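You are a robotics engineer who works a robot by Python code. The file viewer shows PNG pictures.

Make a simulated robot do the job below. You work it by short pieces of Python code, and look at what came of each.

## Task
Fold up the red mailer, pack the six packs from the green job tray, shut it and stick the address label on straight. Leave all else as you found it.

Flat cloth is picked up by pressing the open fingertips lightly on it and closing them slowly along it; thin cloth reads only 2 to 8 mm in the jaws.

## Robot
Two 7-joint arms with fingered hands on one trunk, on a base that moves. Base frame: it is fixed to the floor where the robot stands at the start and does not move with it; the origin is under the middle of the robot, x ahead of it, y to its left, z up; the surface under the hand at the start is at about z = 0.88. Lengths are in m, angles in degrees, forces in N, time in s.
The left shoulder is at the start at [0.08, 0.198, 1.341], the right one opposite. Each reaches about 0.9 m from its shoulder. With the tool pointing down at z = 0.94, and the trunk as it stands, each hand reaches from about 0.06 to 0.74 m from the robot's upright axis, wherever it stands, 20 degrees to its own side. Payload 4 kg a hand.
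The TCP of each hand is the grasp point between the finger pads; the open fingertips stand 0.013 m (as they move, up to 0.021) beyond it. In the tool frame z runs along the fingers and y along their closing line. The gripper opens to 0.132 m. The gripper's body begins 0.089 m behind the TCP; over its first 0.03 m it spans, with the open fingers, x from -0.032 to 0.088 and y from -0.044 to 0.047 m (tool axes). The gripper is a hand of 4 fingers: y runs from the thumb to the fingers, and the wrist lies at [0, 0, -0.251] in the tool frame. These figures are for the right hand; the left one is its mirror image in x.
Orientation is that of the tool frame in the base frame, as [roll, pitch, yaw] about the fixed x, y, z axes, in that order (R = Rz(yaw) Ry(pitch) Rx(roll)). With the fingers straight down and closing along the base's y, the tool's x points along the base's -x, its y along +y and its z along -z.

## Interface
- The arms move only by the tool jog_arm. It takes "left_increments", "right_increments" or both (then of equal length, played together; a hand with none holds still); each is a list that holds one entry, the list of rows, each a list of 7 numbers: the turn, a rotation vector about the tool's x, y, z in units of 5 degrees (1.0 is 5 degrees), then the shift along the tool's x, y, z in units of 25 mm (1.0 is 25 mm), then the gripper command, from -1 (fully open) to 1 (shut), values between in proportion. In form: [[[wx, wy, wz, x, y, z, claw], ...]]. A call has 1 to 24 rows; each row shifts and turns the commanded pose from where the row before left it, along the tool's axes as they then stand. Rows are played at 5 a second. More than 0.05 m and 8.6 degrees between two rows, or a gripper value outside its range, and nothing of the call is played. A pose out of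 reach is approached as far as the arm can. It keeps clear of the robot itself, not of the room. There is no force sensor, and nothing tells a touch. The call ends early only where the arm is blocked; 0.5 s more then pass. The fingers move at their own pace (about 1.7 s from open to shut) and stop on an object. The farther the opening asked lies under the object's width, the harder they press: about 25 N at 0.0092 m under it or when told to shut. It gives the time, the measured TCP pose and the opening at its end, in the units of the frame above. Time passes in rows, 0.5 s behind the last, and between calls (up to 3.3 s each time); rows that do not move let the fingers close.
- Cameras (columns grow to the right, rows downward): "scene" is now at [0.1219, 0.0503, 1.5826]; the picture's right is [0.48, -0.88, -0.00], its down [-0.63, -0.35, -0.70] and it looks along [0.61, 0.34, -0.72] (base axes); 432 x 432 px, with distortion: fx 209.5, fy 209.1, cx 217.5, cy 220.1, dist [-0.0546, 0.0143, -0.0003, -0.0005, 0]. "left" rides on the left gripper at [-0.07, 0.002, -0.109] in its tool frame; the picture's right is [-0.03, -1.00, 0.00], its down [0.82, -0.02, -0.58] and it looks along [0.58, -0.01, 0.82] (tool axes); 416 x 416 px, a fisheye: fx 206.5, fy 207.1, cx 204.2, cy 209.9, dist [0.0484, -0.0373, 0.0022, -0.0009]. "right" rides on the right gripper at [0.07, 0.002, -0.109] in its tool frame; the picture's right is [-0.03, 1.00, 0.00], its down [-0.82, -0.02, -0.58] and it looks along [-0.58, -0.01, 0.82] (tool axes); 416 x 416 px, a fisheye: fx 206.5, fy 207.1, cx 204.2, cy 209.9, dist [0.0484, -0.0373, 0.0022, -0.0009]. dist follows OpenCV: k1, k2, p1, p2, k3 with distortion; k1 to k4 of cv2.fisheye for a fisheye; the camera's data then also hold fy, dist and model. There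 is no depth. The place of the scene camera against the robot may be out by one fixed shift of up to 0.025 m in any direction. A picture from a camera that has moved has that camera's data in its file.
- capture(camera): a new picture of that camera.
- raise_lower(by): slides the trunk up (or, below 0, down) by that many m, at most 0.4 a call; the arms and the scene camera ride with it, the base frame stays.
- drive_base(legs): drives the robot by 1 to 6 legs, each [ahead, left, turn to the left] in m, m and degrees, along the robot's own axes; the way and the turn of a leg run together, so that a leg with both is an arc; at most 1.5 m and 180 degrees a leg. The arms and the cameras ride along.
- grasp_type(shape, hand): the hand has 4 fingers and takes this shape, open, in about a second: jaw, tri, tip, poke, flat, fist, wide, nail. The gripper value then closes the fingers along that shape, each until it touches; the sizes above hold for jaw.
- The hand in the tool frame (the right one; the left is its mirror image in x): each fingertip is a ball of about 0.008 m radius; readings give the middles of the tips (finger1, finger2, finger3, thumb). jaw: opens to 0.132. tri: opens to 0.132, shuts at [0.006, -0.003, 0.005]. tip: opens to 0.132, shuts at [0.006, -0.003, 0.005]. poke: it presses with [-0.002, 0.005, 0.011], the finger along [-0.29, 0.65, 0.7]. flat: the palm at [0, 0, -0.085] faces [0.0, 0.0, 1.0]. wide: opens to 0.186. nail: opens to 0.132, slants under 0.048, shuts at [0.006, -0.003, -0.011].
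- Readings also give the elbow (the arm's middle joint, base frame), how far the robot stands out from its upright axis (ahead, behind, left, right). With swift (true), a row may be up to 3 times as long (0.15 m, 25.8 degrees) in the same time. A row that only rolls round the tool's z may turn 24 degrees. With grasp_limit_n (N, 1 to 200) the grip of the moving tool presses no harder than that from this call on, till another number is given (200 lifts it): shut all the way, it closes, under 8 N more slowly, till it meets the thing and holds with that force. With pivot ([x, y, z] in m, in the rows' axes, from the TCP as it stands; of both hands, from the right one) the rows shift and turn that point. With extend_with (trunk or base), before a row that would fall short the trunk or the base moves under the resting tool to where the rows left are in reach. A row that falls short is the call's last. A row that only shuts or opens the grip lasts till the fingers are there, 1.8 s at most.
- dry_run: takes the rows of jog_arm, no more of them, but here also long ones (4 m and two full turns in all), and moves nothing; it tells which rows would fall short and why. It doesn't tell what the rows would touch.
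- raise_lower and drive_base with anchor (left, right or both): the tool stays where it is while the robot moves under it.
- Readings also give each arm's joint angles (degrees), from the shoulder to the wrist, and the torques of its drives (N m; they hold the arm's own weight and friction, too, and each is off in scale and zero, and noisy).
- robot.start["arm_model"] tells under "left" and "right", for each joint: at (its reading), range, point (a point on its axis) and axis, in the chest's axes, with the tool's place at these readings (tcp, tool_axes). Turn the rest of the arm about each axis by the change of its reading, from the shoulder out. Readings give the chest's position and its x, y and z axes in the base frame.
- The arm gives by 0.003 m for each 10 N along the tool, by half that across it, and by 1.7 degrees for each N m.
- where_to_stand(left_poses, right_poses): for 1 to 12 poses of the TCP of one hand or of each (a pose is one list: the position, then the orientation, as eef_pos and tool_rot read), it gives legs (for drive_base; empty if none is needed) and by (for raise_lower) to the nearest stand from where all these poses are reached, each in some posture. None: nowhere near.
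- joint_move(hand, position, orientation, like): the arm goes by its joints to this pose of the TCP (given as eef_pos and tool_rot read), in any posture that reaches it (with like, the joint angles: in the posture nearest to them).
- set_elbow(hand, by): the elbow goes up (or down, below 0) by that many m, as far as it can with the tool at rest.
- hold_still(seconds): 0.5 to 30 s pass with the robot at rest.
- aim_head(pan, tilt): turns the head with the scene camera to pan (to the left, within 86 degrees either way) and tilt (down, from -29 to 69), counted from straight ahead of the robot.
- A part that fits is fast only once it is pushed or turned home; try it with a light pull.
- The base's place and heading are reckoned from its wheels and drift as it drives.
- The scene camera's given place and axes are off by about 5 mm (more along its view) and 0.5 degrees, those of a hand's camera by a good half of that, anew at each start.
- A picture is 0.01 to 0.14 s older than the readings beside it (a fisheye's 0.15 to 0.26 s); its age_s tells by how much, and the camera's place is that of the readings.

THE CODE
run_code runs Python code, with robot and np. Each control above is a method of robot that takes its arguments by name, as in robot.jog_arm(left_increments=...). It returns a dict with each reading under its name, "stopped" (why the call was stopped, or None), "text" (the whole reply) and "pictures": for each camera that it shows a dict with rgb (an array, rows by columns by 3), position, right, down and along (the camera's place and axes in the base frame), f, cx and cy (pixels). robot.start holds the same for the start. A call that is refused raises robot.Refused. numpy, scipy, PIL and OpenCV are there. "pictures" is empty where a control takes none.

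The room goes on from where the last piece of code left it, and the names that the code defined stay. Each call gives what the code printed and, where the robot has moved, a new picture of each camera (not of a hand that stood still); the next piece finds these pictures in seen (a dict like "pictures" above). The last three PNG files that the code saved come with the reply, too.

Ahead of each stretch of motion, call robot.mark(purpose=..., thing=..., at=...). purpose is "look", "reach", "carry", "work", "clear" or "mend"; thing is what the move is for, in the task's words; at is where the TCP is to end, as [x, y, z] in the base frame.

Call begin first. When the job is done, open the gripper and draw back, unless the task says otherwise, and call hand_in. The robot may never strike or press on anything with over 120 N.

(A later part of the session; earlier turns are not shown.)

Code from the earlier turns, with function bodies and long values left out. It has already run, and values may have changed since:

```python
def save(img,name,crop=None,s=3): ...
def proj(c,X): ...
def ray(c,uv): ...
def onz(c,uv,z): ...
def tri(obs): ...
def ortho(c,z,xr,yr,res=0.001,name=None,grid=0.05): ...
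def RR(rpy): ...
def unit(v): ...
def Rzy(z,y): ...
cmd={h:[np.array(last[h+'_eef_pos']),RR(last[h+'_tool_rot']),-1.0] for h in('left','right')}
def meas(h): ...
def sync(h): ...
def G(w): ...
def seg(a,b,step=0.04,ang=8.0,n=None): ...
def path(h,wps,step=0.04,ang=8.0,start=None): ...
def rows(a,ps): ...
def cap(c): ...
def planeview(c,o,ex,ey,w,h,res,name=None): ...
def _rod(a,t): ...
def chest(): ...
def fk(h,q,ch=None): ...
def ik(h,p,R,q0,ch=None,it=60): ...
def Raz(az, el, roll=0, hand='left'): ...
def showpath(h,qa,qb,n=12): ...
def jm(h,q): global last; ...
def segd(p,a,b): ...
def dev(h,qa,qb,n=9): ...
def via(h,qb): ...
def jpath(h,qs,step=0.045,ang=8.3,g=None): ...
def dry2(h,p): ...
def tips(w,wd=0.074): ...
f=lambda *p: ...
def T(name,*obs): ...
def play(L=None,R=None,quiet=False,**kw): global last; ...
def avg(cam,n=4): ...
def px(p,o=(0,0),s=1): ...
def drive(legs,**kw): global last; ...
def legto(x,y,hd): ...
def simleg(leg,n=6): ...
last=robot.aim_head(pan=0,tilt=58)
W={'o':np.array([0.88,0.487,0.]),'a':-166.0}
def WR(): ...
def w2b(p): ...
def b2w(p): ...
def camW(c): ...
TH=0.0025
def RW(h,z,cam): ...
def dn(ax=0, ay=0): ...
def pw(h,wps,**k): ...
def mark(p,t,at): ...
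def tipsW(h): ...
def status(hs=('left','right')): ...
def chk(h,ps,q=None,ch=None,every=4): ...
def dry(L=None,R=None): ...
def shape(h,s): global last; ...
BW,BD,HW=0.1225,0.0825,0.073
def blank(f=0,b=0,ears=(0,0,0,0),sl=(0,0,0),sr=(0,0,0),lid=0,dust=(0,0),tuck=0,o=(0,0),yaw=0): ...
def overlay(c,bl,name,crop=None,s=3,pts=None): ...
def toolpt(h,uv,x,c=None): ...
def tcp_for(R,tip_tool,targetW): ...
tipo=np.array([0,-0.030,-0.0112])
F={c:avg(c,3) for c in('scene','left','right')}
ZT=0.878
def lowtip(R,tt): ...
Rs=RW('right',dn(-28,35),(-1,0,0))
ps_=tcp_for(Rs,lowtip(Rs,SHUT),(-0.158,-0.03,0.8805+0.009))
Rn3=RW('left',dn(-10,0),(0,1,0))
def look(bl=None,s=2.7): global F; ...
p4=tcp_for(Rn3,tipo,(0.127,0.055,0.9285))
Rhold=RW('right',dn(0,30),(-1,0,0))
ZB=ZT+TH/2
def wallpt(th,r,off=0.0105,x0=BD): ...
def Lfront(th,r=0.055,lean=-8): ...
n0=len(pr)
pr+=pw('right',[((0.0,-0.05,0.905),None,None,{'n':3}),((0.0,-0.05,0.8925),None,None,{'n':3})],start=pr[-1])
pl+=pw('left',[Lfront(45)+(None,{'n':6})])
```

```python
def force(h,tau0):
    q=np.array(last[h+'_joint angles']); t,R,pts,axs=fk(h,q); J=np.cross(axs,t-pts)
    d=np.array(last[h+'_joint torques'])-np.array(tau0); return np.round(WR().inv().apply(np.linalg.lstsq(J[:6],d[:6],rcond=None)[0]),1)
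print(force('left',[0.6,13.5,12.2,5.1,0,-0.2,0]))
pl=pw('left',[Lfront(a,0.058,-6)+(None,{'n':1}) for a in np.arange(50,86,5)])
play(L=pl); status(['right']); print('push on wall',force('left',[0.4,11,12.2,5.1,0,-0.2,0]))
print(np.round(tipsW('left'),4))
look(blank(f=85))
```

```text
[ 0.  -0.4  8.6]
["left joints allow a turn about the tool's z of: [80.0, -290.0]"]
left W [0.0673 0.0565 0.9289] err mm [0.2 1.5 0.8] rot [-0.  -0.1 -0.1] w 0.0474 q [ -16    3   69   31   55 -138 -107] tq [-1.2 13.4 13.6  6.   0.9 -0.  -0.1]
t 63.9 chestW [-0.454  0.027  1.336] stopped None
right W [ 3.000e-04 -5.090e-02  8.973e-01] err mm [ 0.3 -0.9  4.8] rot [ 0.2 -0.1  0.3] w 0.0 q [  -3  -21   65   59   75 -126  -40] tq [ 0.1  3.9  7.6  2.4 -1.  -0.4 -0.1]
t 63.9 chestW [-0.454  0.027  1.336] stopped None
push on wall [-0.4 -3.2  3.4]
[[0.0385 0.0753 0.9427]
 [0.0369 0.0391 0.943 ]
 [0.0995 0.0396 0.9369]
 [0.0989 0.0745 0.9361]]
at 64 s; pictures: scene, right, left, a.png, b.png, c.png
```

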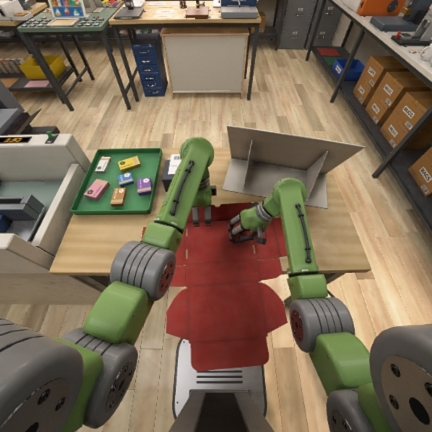

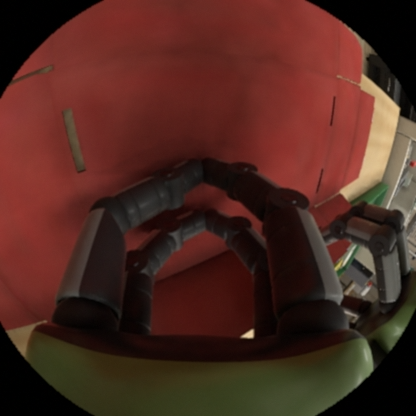

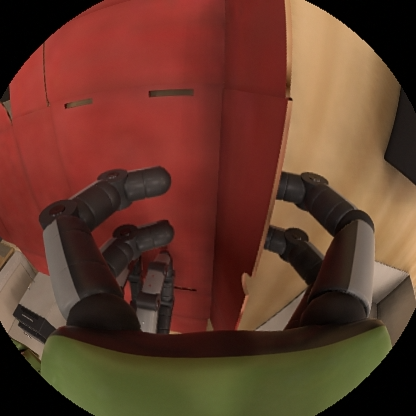

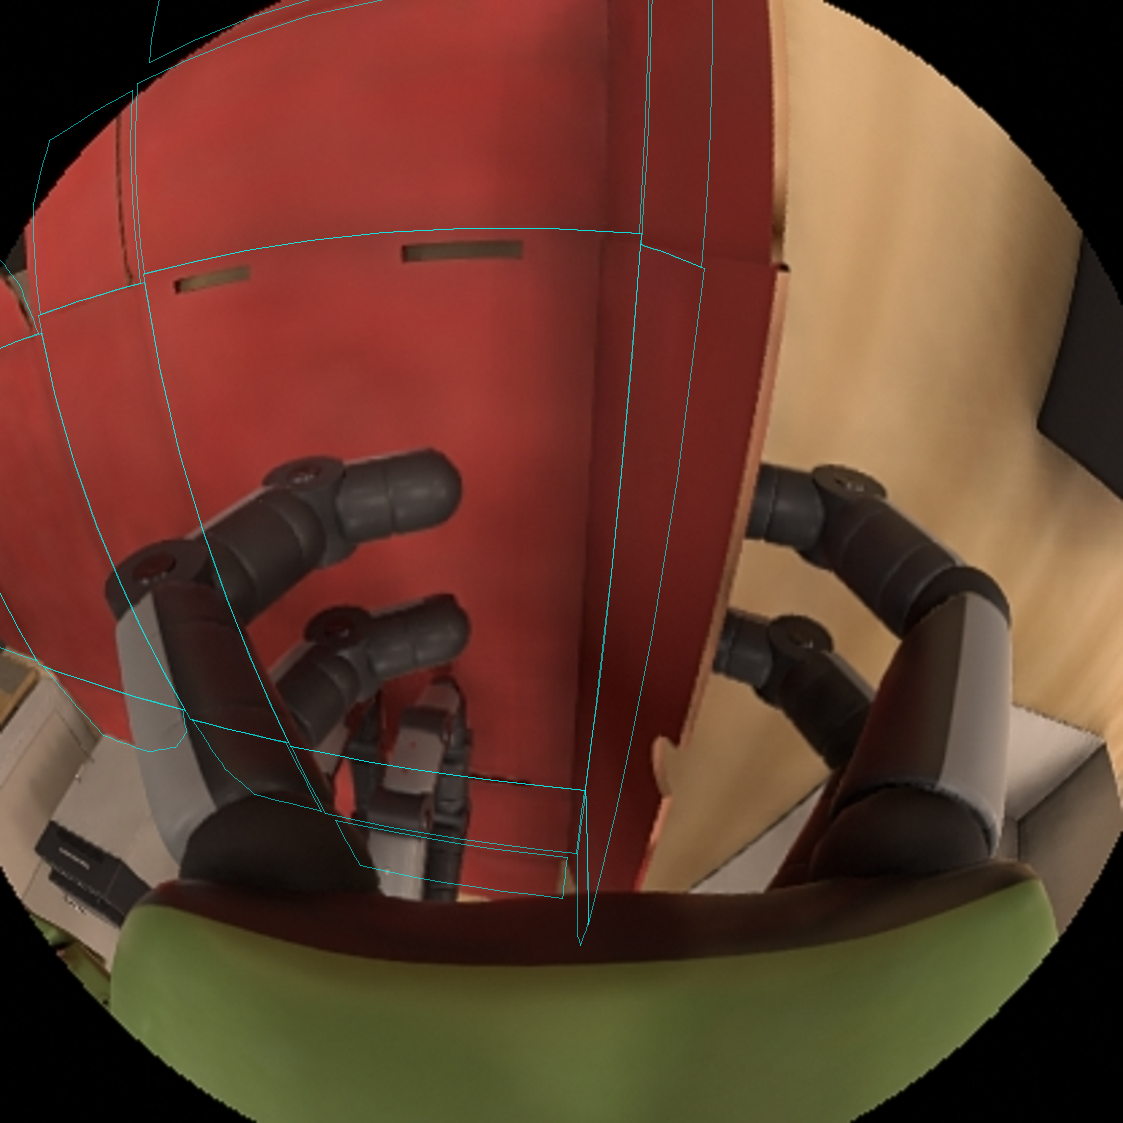

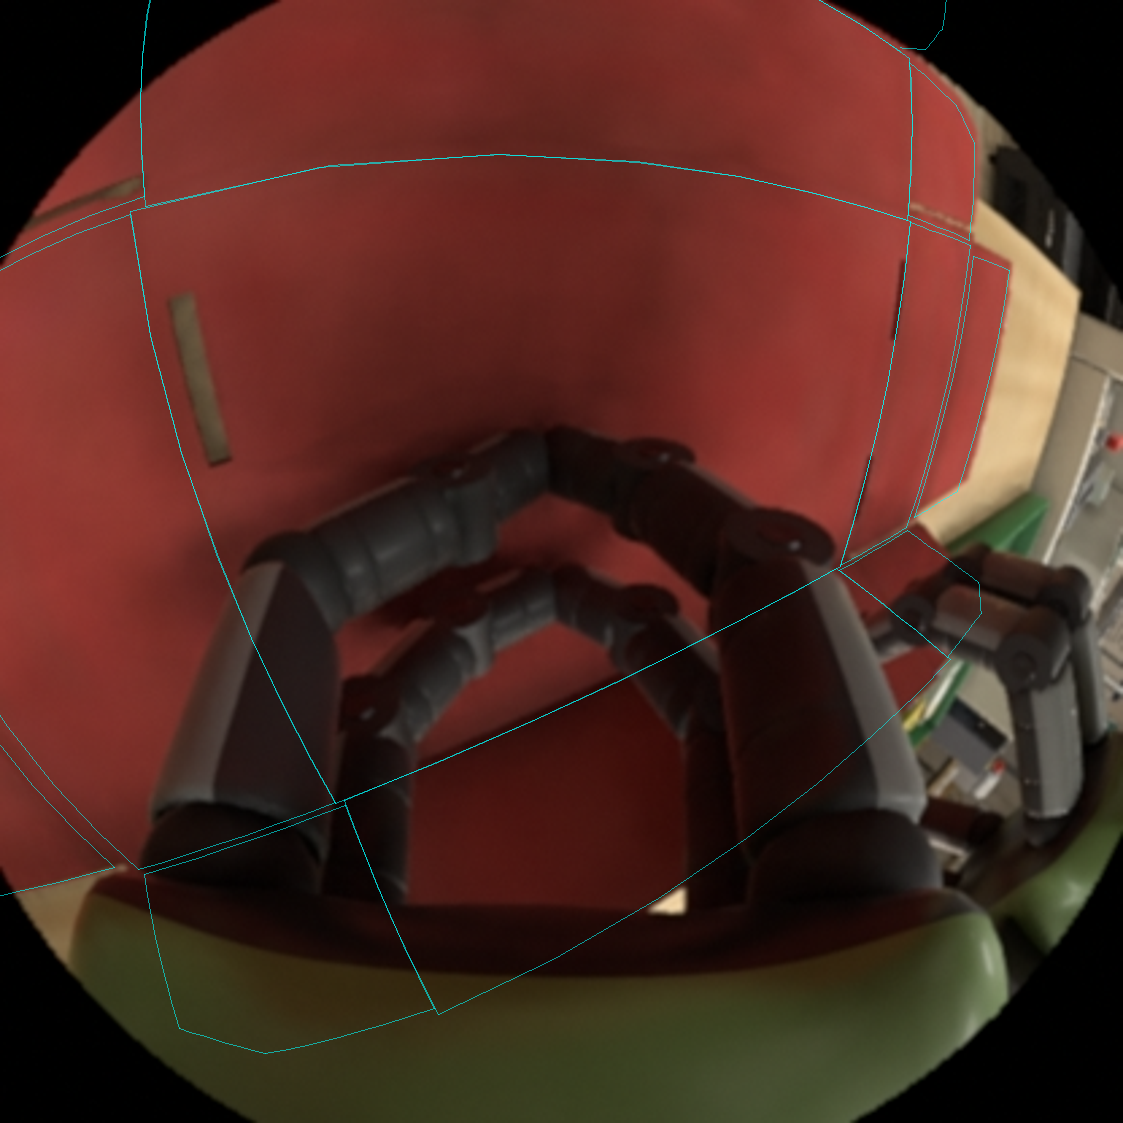

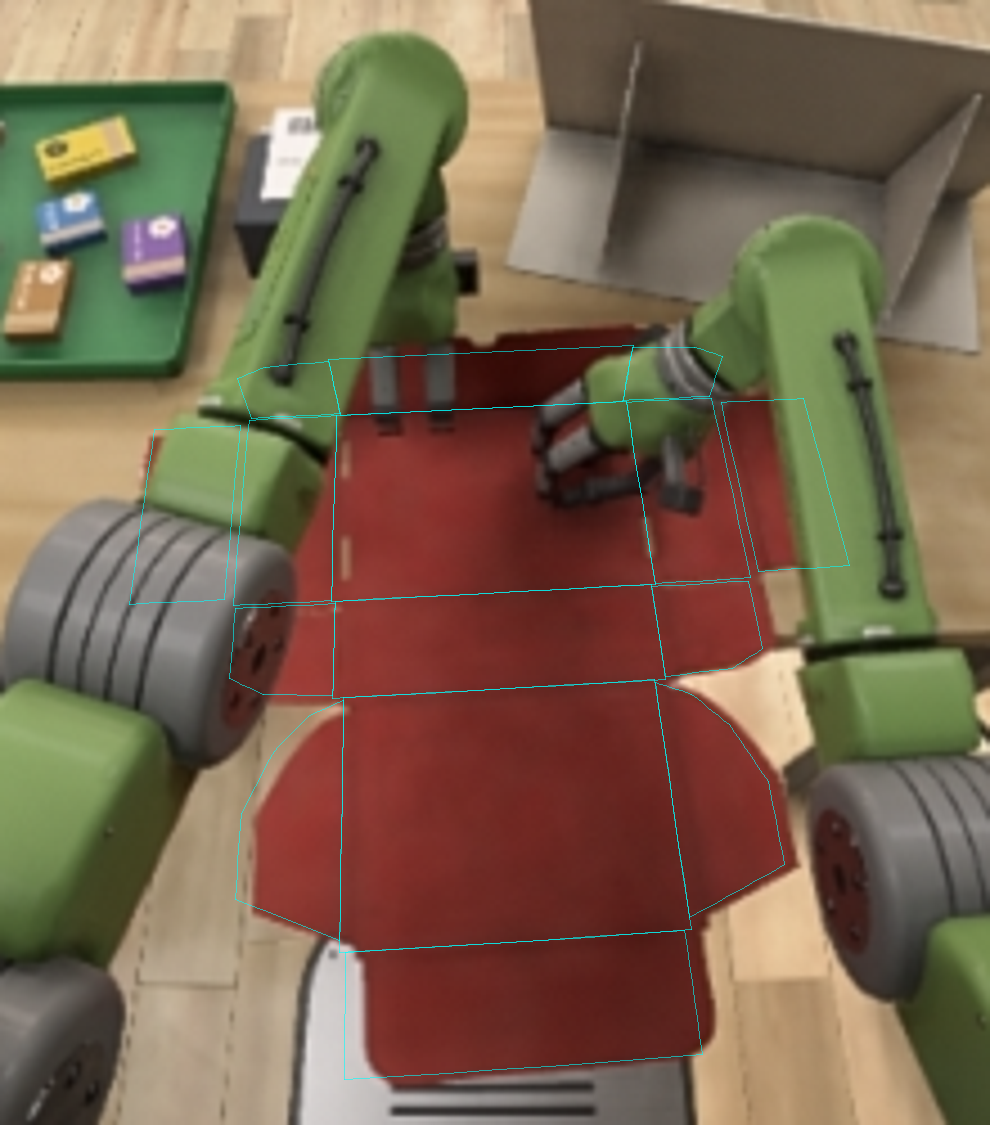

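```python
W['o']=w2b([-0.0055,0.0,0]); W['a']+=0.8
def Lfront(th,r=0.058,lean=-4):
    R=RW('left',dn(lean,0),(0,1,0)); x,z=wallpt(th,r); return (tcp_for(R,tipo,(x,0.052,z)),R)
pl=pw('left',[Lfront(a)+(None,{'n':1}) for a in np.arange(86,123,6)])
play(L=pl); status(['right']); print(np.round(tipsW('left'),4))
c1=cap('left'); overlay(c1,blank(f=115),'a.png',None,2.7)
pl=pw('left',[Lfront(a)+(None,{'n':1}) for a in (112,100,88,76)])
play(L=pl); print(np.round(tipsW('left'),4))
c2=cap('left'); overlay(c2,blank(f=90),'b.png',None,2.7); overlay(cap('scene'),blank(f=90),'c.png',(110,130,330,380),4.5);
```

```text
["left joints allow a turn about the tool's z of: [90.0, -280.0]"]
left W [0.032  0.052  0.9278] err mm [ 2.1 -0.   2.9] rot [-0.3 -0.2  0.2] w 0.0436 q [ -19  -12   78   39   55 -138 -104] tq [-0.7  7.1 11.   4.6  0.9 -0.  -0.1]
t 65.9 chestW [-0.448  0.033  1.337] stopped None
right W [ 0.0044 -0.0515  0.8962] err mm [-0.4 -1.5  3.7] rot [0.1 0.1 0.3] w 0.0 q [  -3  -21   65   59   75 -126  -40] tq [-0.3  5.7  9.4  3.6 -0.7 -0.  -0.2]
t 65.9 chestW [-0.448  0.033  1.337] stopped None
[[0.0026 0.0706 0.9405]
 [0.0013 0.0344 0.9409]
 [0.0632 0.0341 0.9372]
 [0.0625 0.07   0.9365]]
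["left joints allow a turn about the tool's z of: [80.0, -290.0]"]
left W [0.0761 0.0509 0.9213] err mm [ 0.1 -1.1 -2.6] rot [-0.3  0.2 -0. ] w 0.0441 q [ -17    1   68   33   52 -135 -108] tq [ 0.5 11.2 13.   6.   0.2 -0.  -0.1]
t 67.9 chestW [-0.448  0.032  1.337] stopped None
[[0.0468 0.0697 0.9342]
 [0.0454 0.0335 0.9346]
 [0.1072 0.033  0.9304]
 [0.1076 0.0691 0.9302]]
at 68 s; pictures: scene, left, a.png, b.png, c.png
```

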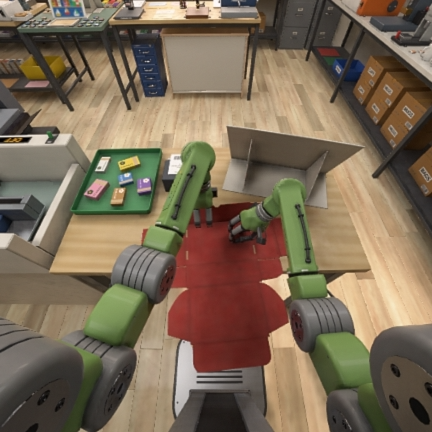

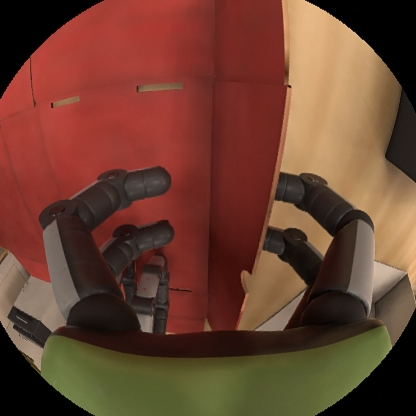

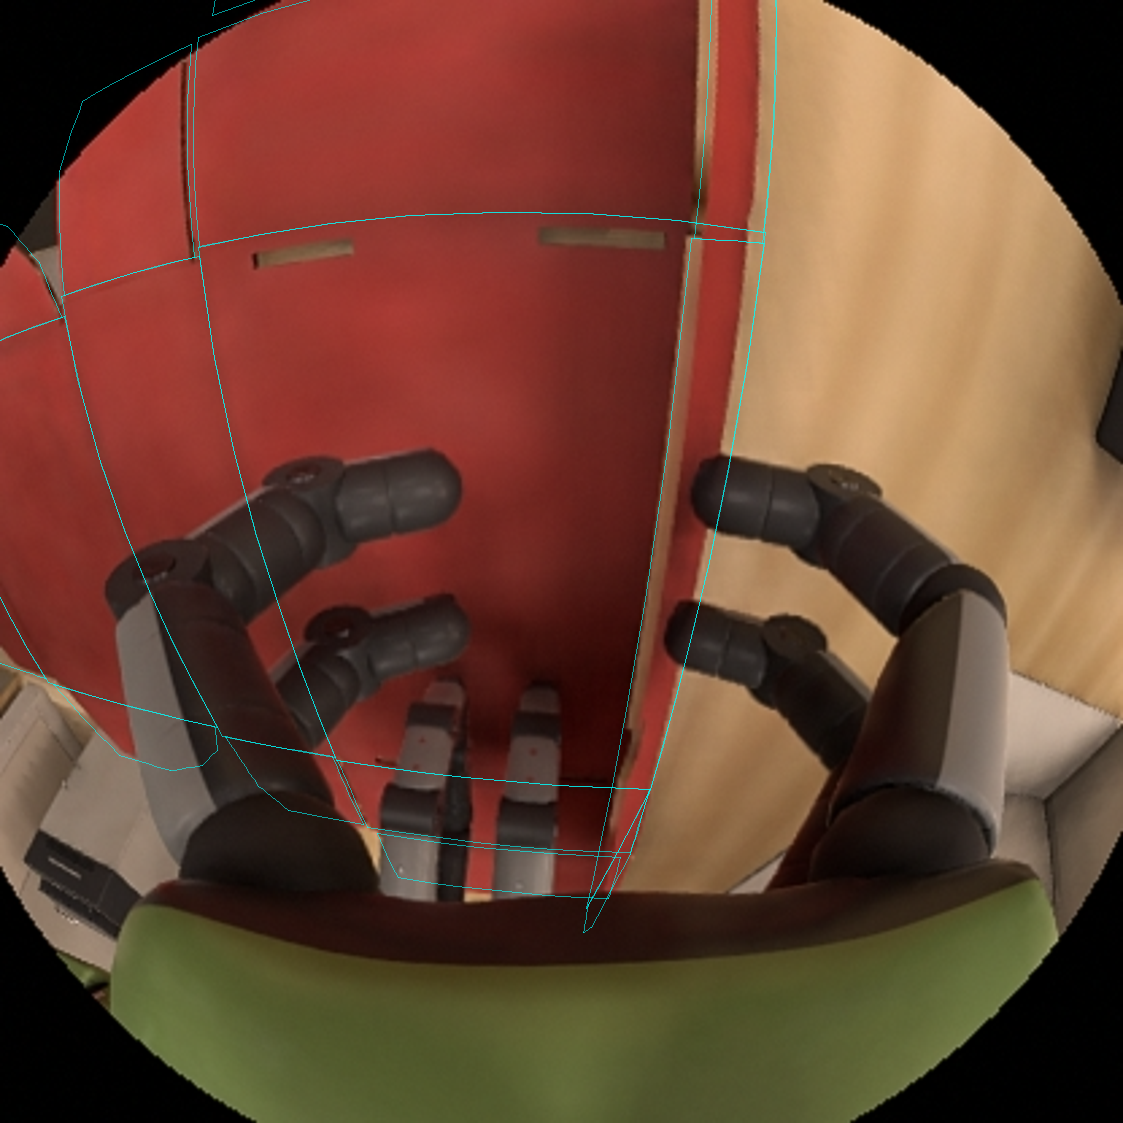

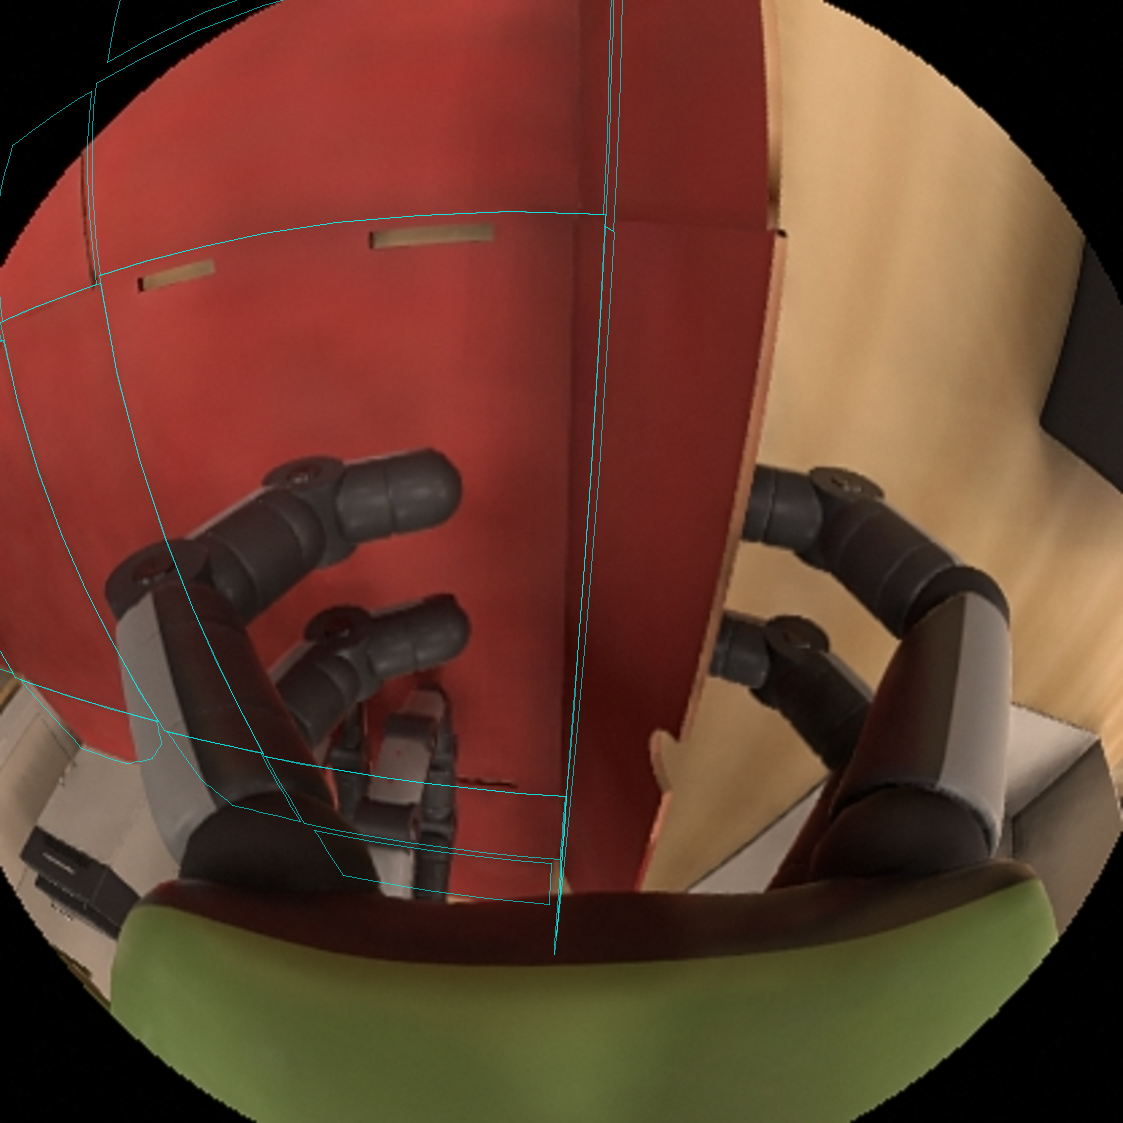

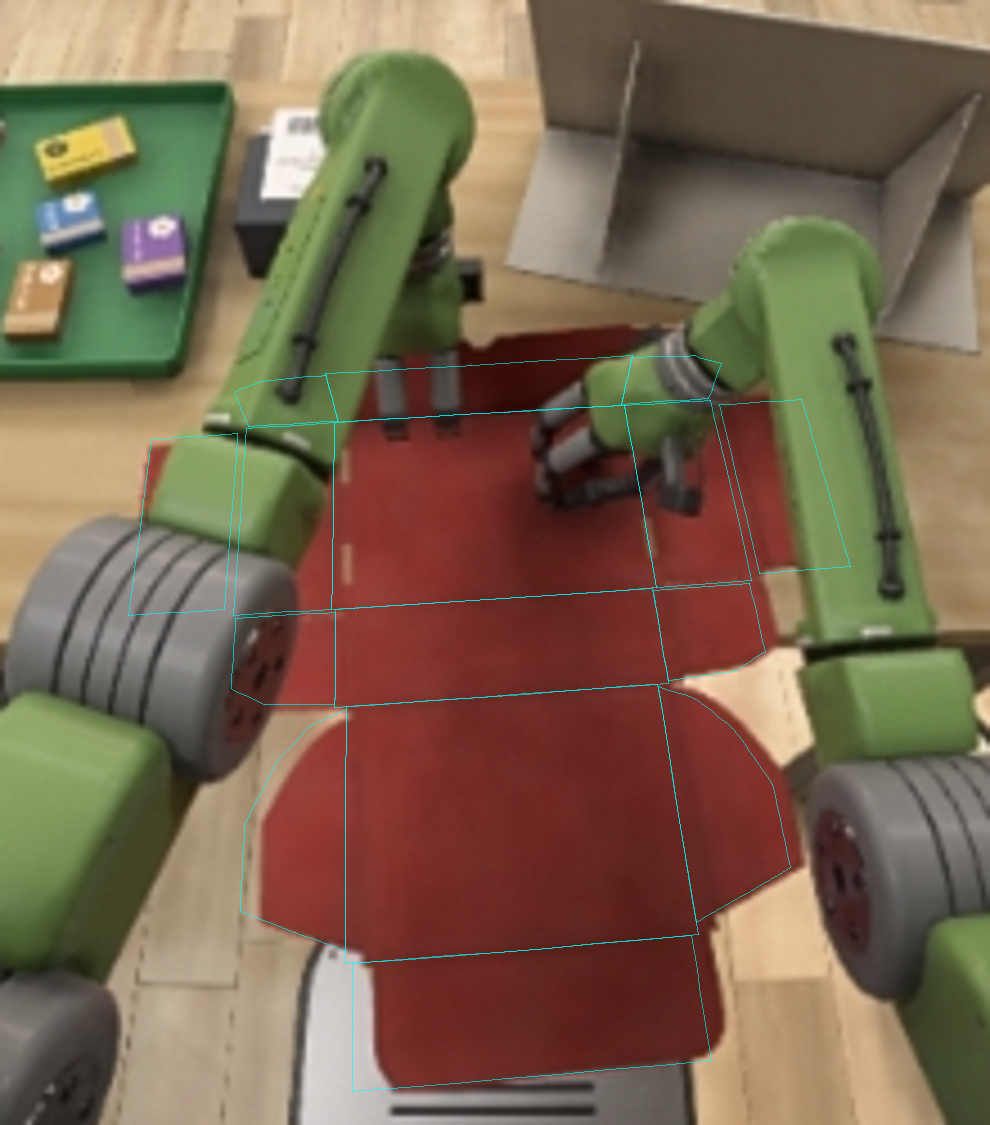

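```python
def ony(c,uv,y):
    cw=camW(c); r=ray(cw,uv); return cw['position']+r*(y-cw['position'][1])/r[1]
def onx(c,uv,x):
    cw=camW(c); r=ray(cw,uv); return cw['position']+r*(x-cw['position'][0])/r[0]
def onzw(c,uv,z): return onz(camW(c),uv,z)
for c,top,bot in((c1,(692,236),(745,232)),(c2,(783,237),(574,222))):
    print(np.round(ony(c,px(top,(0,0),2.7),0.12),4),np.round(onzw(c,px(bot,(0,0),2.7),ZT+TH),4))
pl=pw('left',[Lfront(a,0.056)+(None,{'n':1}) for a in (66,56,46)])
play(L=pl); print(np.round(tipsW('left'),4))
c3=cap('left'); overlay(c3,blank(f=55),'a.png',None,2.7);
```

```text
[0.0557 0.12   0.9225] [0.0769 0.1223 0.8805]
[0.0135 0.12   1.2362] [0.0747 0.1207 0.8805]
["left joints allow a turn about the tool's z of: [70.0, -290.0]"]
left W [0.0991 0.051  0.9019] err mm [ 0.8 -1.  -1.3] rot [ 0.   0.3 -0.1] w 0.0438 q [ -16    9   59   32   48 -129 -113] tq [ 0.4 12.5 12.5  5.6 -0.   0.1 -0.1]
t 69.0 chestW [-0.447  0.032  1.337] stopped None
[[0.0699 0.0697 0.9149]
 [0.0683 0.0335 0.9151]
 [0.1302 0.0329 0.9109]
 [0.1307 0.069  0.9109]]
at 69 s; pictures: scene, left, a.png
```

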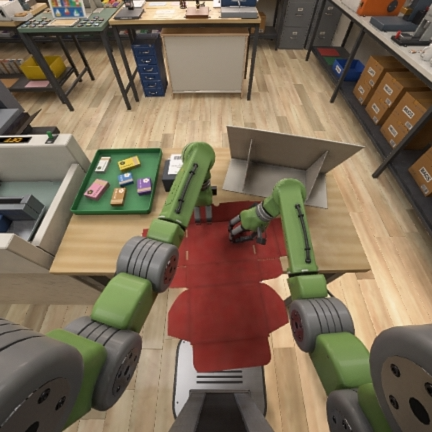

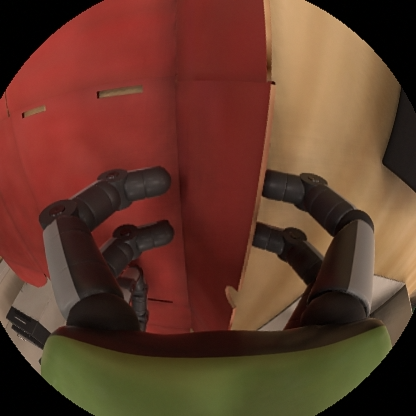

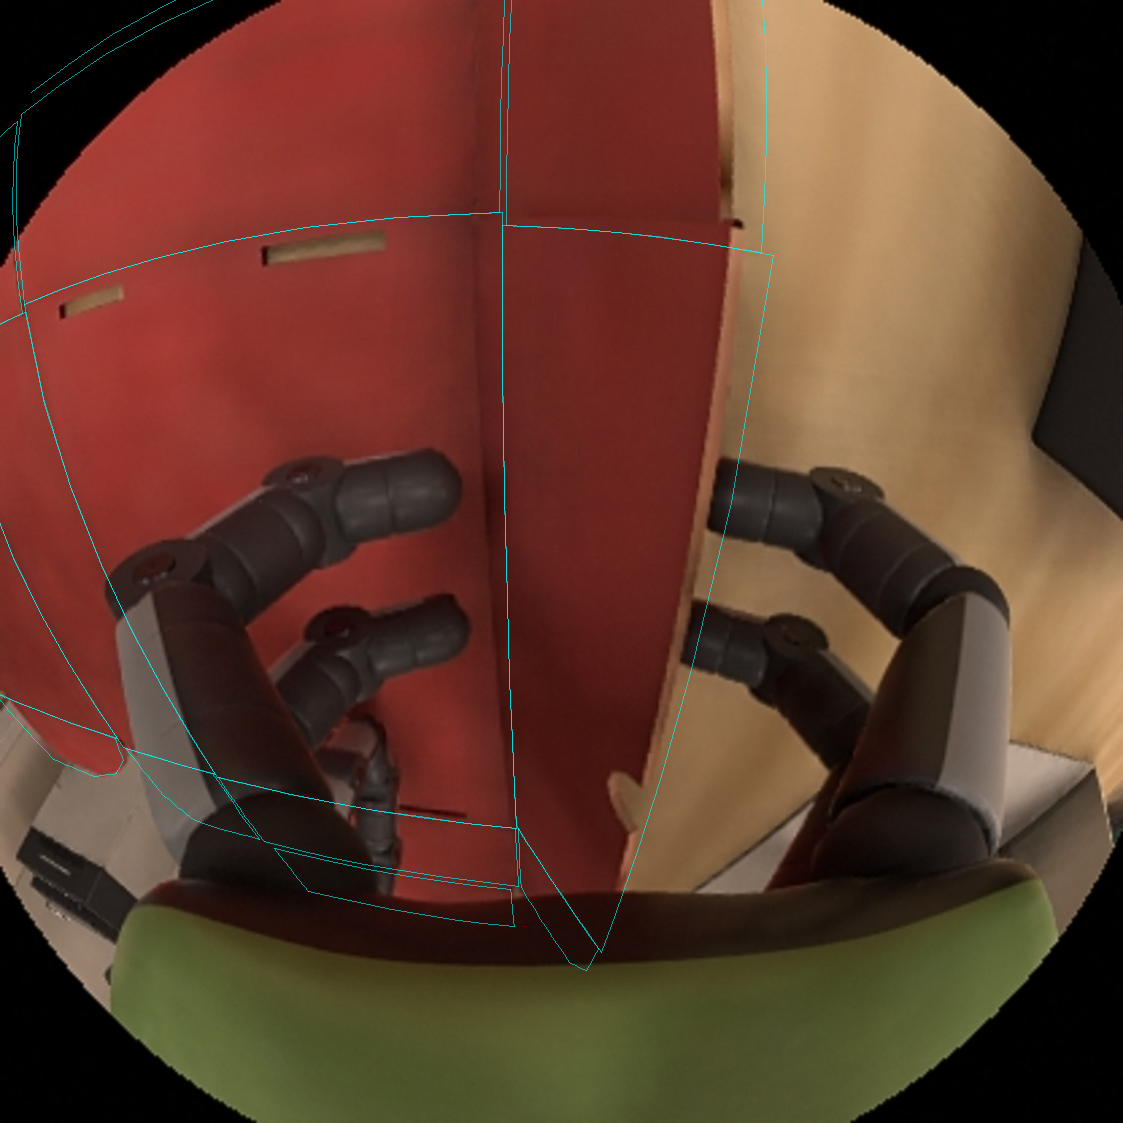

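```python
def wallang(c,uv,x0=0.0775,z0=ZT+TH/2,L=0.074):
    cw=camW(c); r=ray(cw,uv); o=cw['position']; best=[]
    ts=np.linspace(0.02,0.4,4000); Pp=o+ts[:,None]*r; d=np.hypot(Pp[:,0]-x0,Pp[:,2]-z0)-L; i=np.argmax(d<0)
    return np.round(np.degrees(np.arctan2(Pp[i,2]-z0,Pp[i,0]-x0)),1),np.round(Pp[i],4)
print(wallang(c1,px((678,400),(0,0),2.7)),wallang(c2,px((762,400),(0,0),2.7)),wallang(c3,px((721,400),(0,0),2.7)))
c4=cap('left'); print(last['time'],np.abs(c4['rgb'].astype(int)-c3['rgb']).mean())
ortho(camW(c4),ZT+TH,(-0.18,0.2),(-0.3,0.25),0.0005,'a.png');
ortho(camW(cap('right')),ZT+TH,(-0.2,0.2),(-0.25,0.35),0.0005,'b.png');
save(c4['rgb'],'c.png',(220,40,320,140),10)
```

```text
(np.float64(110.2), array([0.0519, 0.0942, 0.9487])) (np.float64(66.2), array([0.1074, 0.0968, 0.9469])) (np.float64(54.5), array([0.1204, 0.1004, 0.9395]))
69.0 3.6946171566814594
at 69 s; pictures: a.png, b.png, c.png
```

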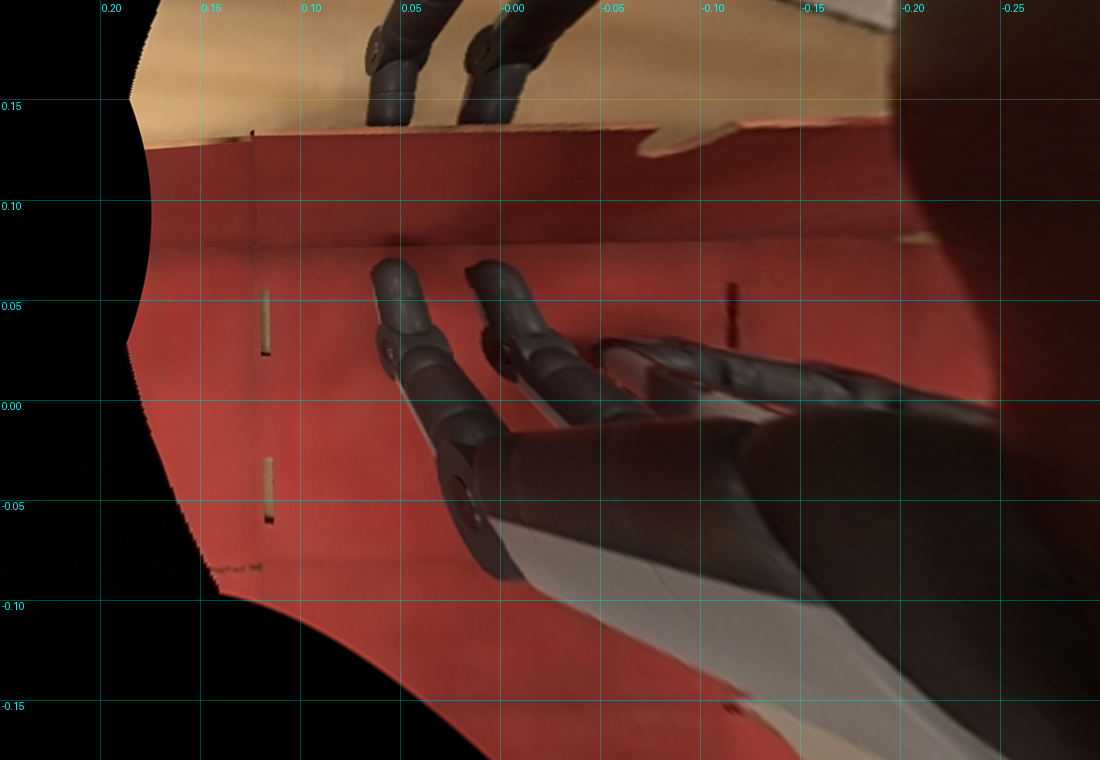

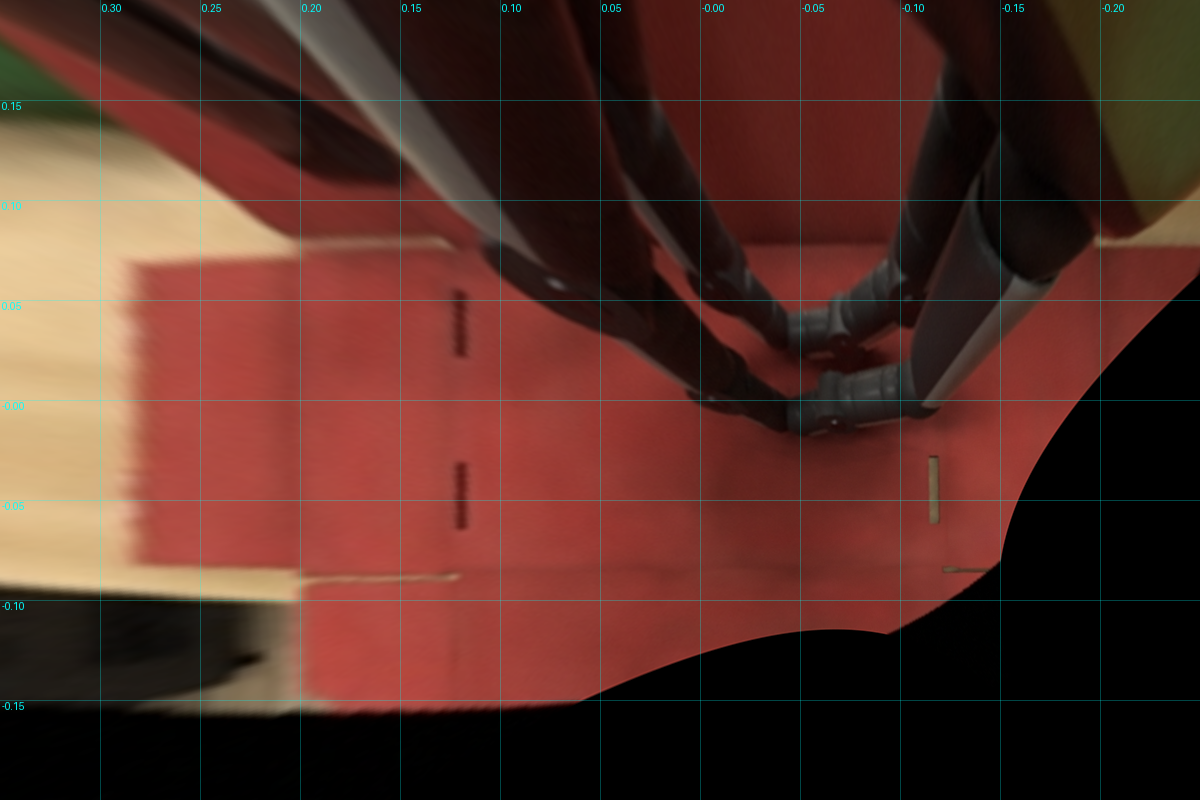

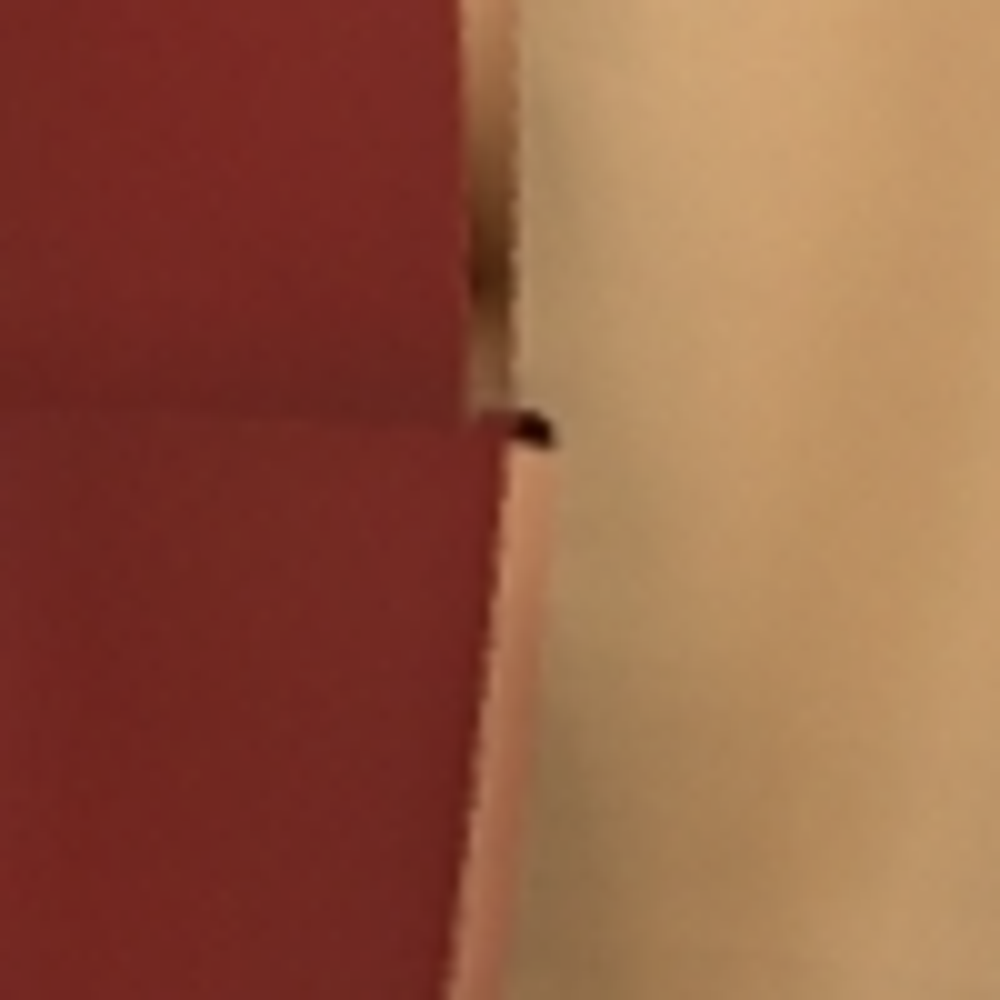

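```python
W['o']=w2b([-0.0025,0.0,0]); W['a']+=0.7
TH=0.0016; ZT=0.8788; ZB=ZT+TH/2; BD=0.0815
Rhold=RW('right',dn(0,30),(-1,0,0))
def Lfront(th,r=0.058,lean=-4):
    R=RW('left',dn(lean,0),(0,1,0)); x,z=wallpt(th,r,0.009,BD); return (tcp_for(R,tipo,(x,0.048,z)),R)
mark('work','front wall of the red mailer',Lfront(152)[0])
pr=pw('right',[((0.002,-0.051,0.905),None,None,{'n':1}),((-0.036,-0.048,0.905),Rhold,None,{'n':2}),((-0.036,-0.048,0.8915),None,None,{'n':2})])
pl=[list(cmd['left'])]*5+pw('left',[Lfront(a,0.059)+(None,{'n':1}) for a in (60,72,84,96,106,116,125,133,140,146,151,154)])
play(L=pl,R=pr); print(np.round(tipsW('left'),4))
c1=cap('left'); overlay(c1,blank(f=150),'a.png',None,2.7); overlay(cap('right'),blank(f=150),'b.png',None,2.7);
```

```text
["left joints allow a turn about the tool's z of: [90.0, -280.0]", "right joints allow a turn about the tool's z of: [220.0, -150.0]"]
left W [0.005  0.0474 0.9099] err mm [ 3.3 -0.6  5.4] rot [-0.2 -1.4  0.4] w 0.0451 q [ -21  -20   78   46   53 -136 -102] tq [-3.  -1.1  3.2  0.   1.5 -0.4 -0. ]
right W [-0.0367 -0.0498  0.896 ] err mm [-0.7 -1.8  4.5] rot [ 0.  -0.3  0.2] w 0.0 q [  -3  -32   69   66   76 -128  -40] tq [-0.7  3.7  6.7  1.7 -1.  -0.  -0.1]
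t 73.1 chestW [-0.447  0.038  1.336] stopped None
[[-0.0247  0.0659  0.922 ]
 [-0.0259  0.0297  0.9223]
 [ 0.0365  0.0299  0.9205]
 [ 0.0362  0.0657  0.9197]]
at 73 s; pictures: scene, right, left, a.png, b.png
```

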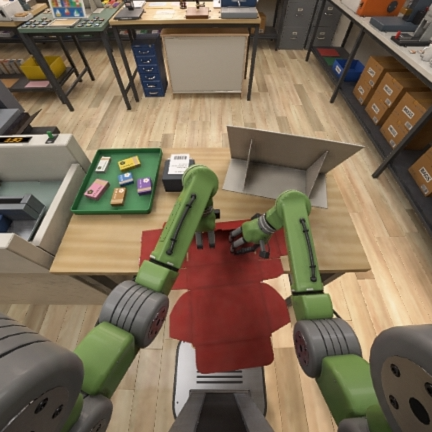

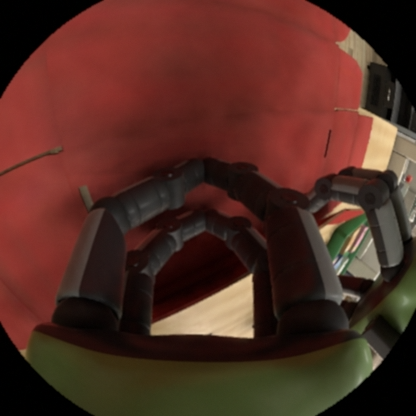

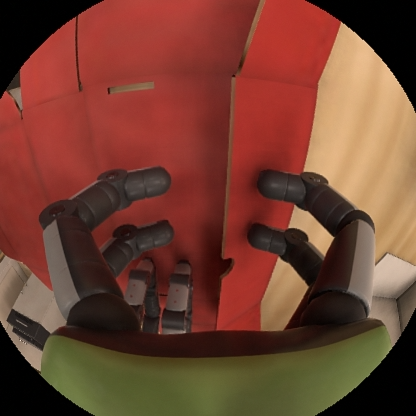

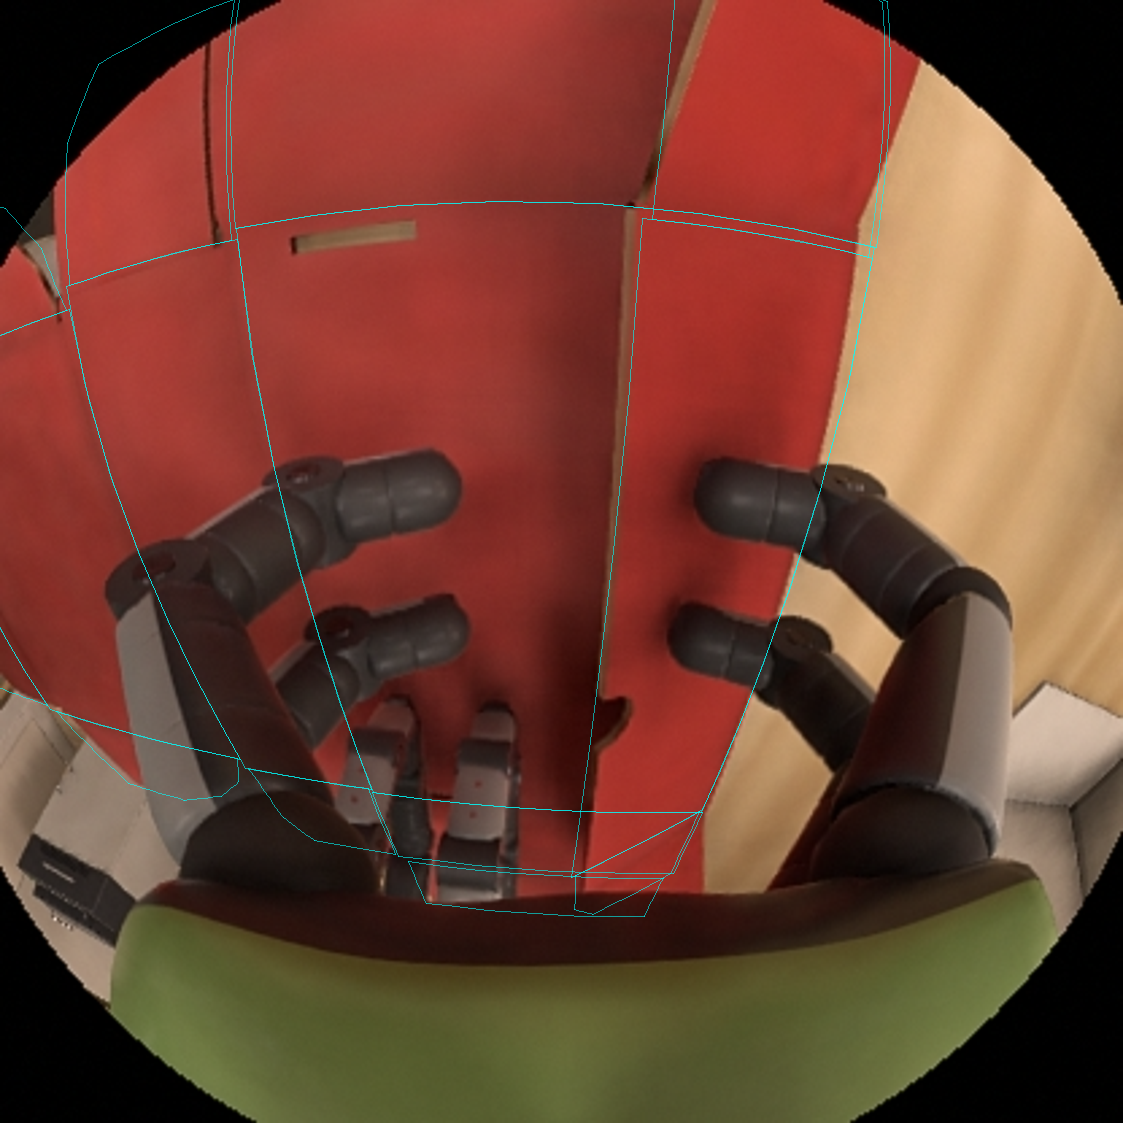

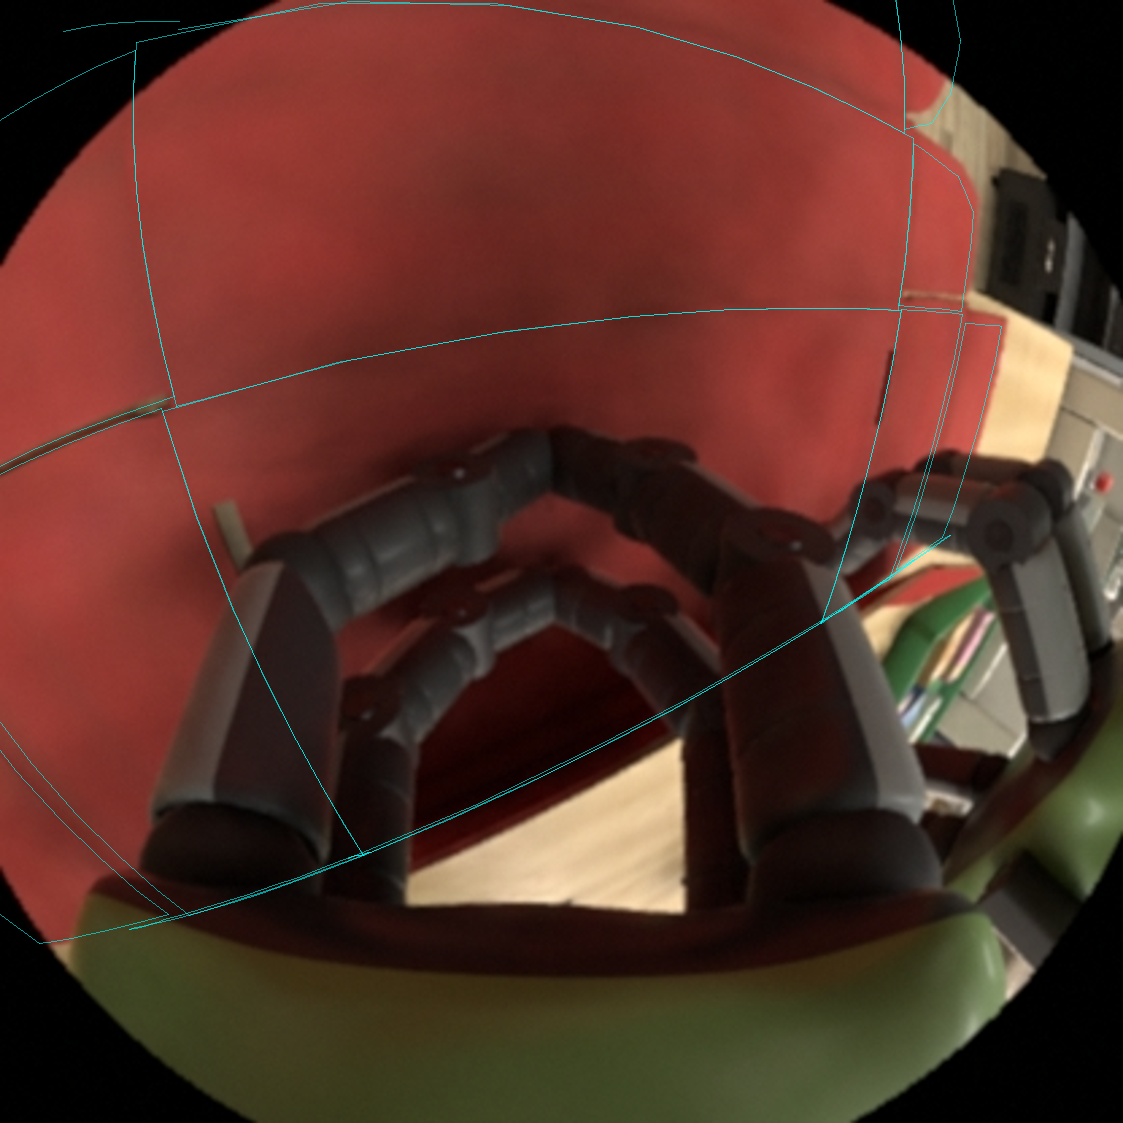

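```python
print(wallang(c1,px((622,400),(0,0),2.7),x0=0.078))
pl=pw('left',[Lfront(a,0.059)+(None,{'n':1}) for a in (146,134,120,105,90,76,64)])
play(L=pl); print(np.round(tipsW('left'),4))
c2=cap('left'); overlay(c2,blank(f=80),'a.png',None,2.7); overlay(cap('scene'),blank(f=80),'c.png',(110,130,330,380),4.5);
```

```text
(np.float64(146.0), array([0.0167, 0.0872, 0.9207]))
["left joints allow a turn about the tool's z of: [80.0, -290.0]"]
left W [0.0833 0.0503 0.9186] err mm [-1.4  2.3 -1. ] rot [ 0.2  0.1 -0.1] w 0.0444 q [ -17    3   65   33   51 -134 -108] tq [ 0.8 11.9 12.9  5.8 -0.   0.  -0.1]
t 75.0 chestW [-0.446  0.037  1.336] stopped None
[[0.0541 0.069  0.9316]
 [0.0525 0.0328 0.9317]
 [0.1157 0.0324 0.9273]
 [0.115  0.0694 0.9275]]
at 75 s; pictures: scene, left, a.png, c.png
```

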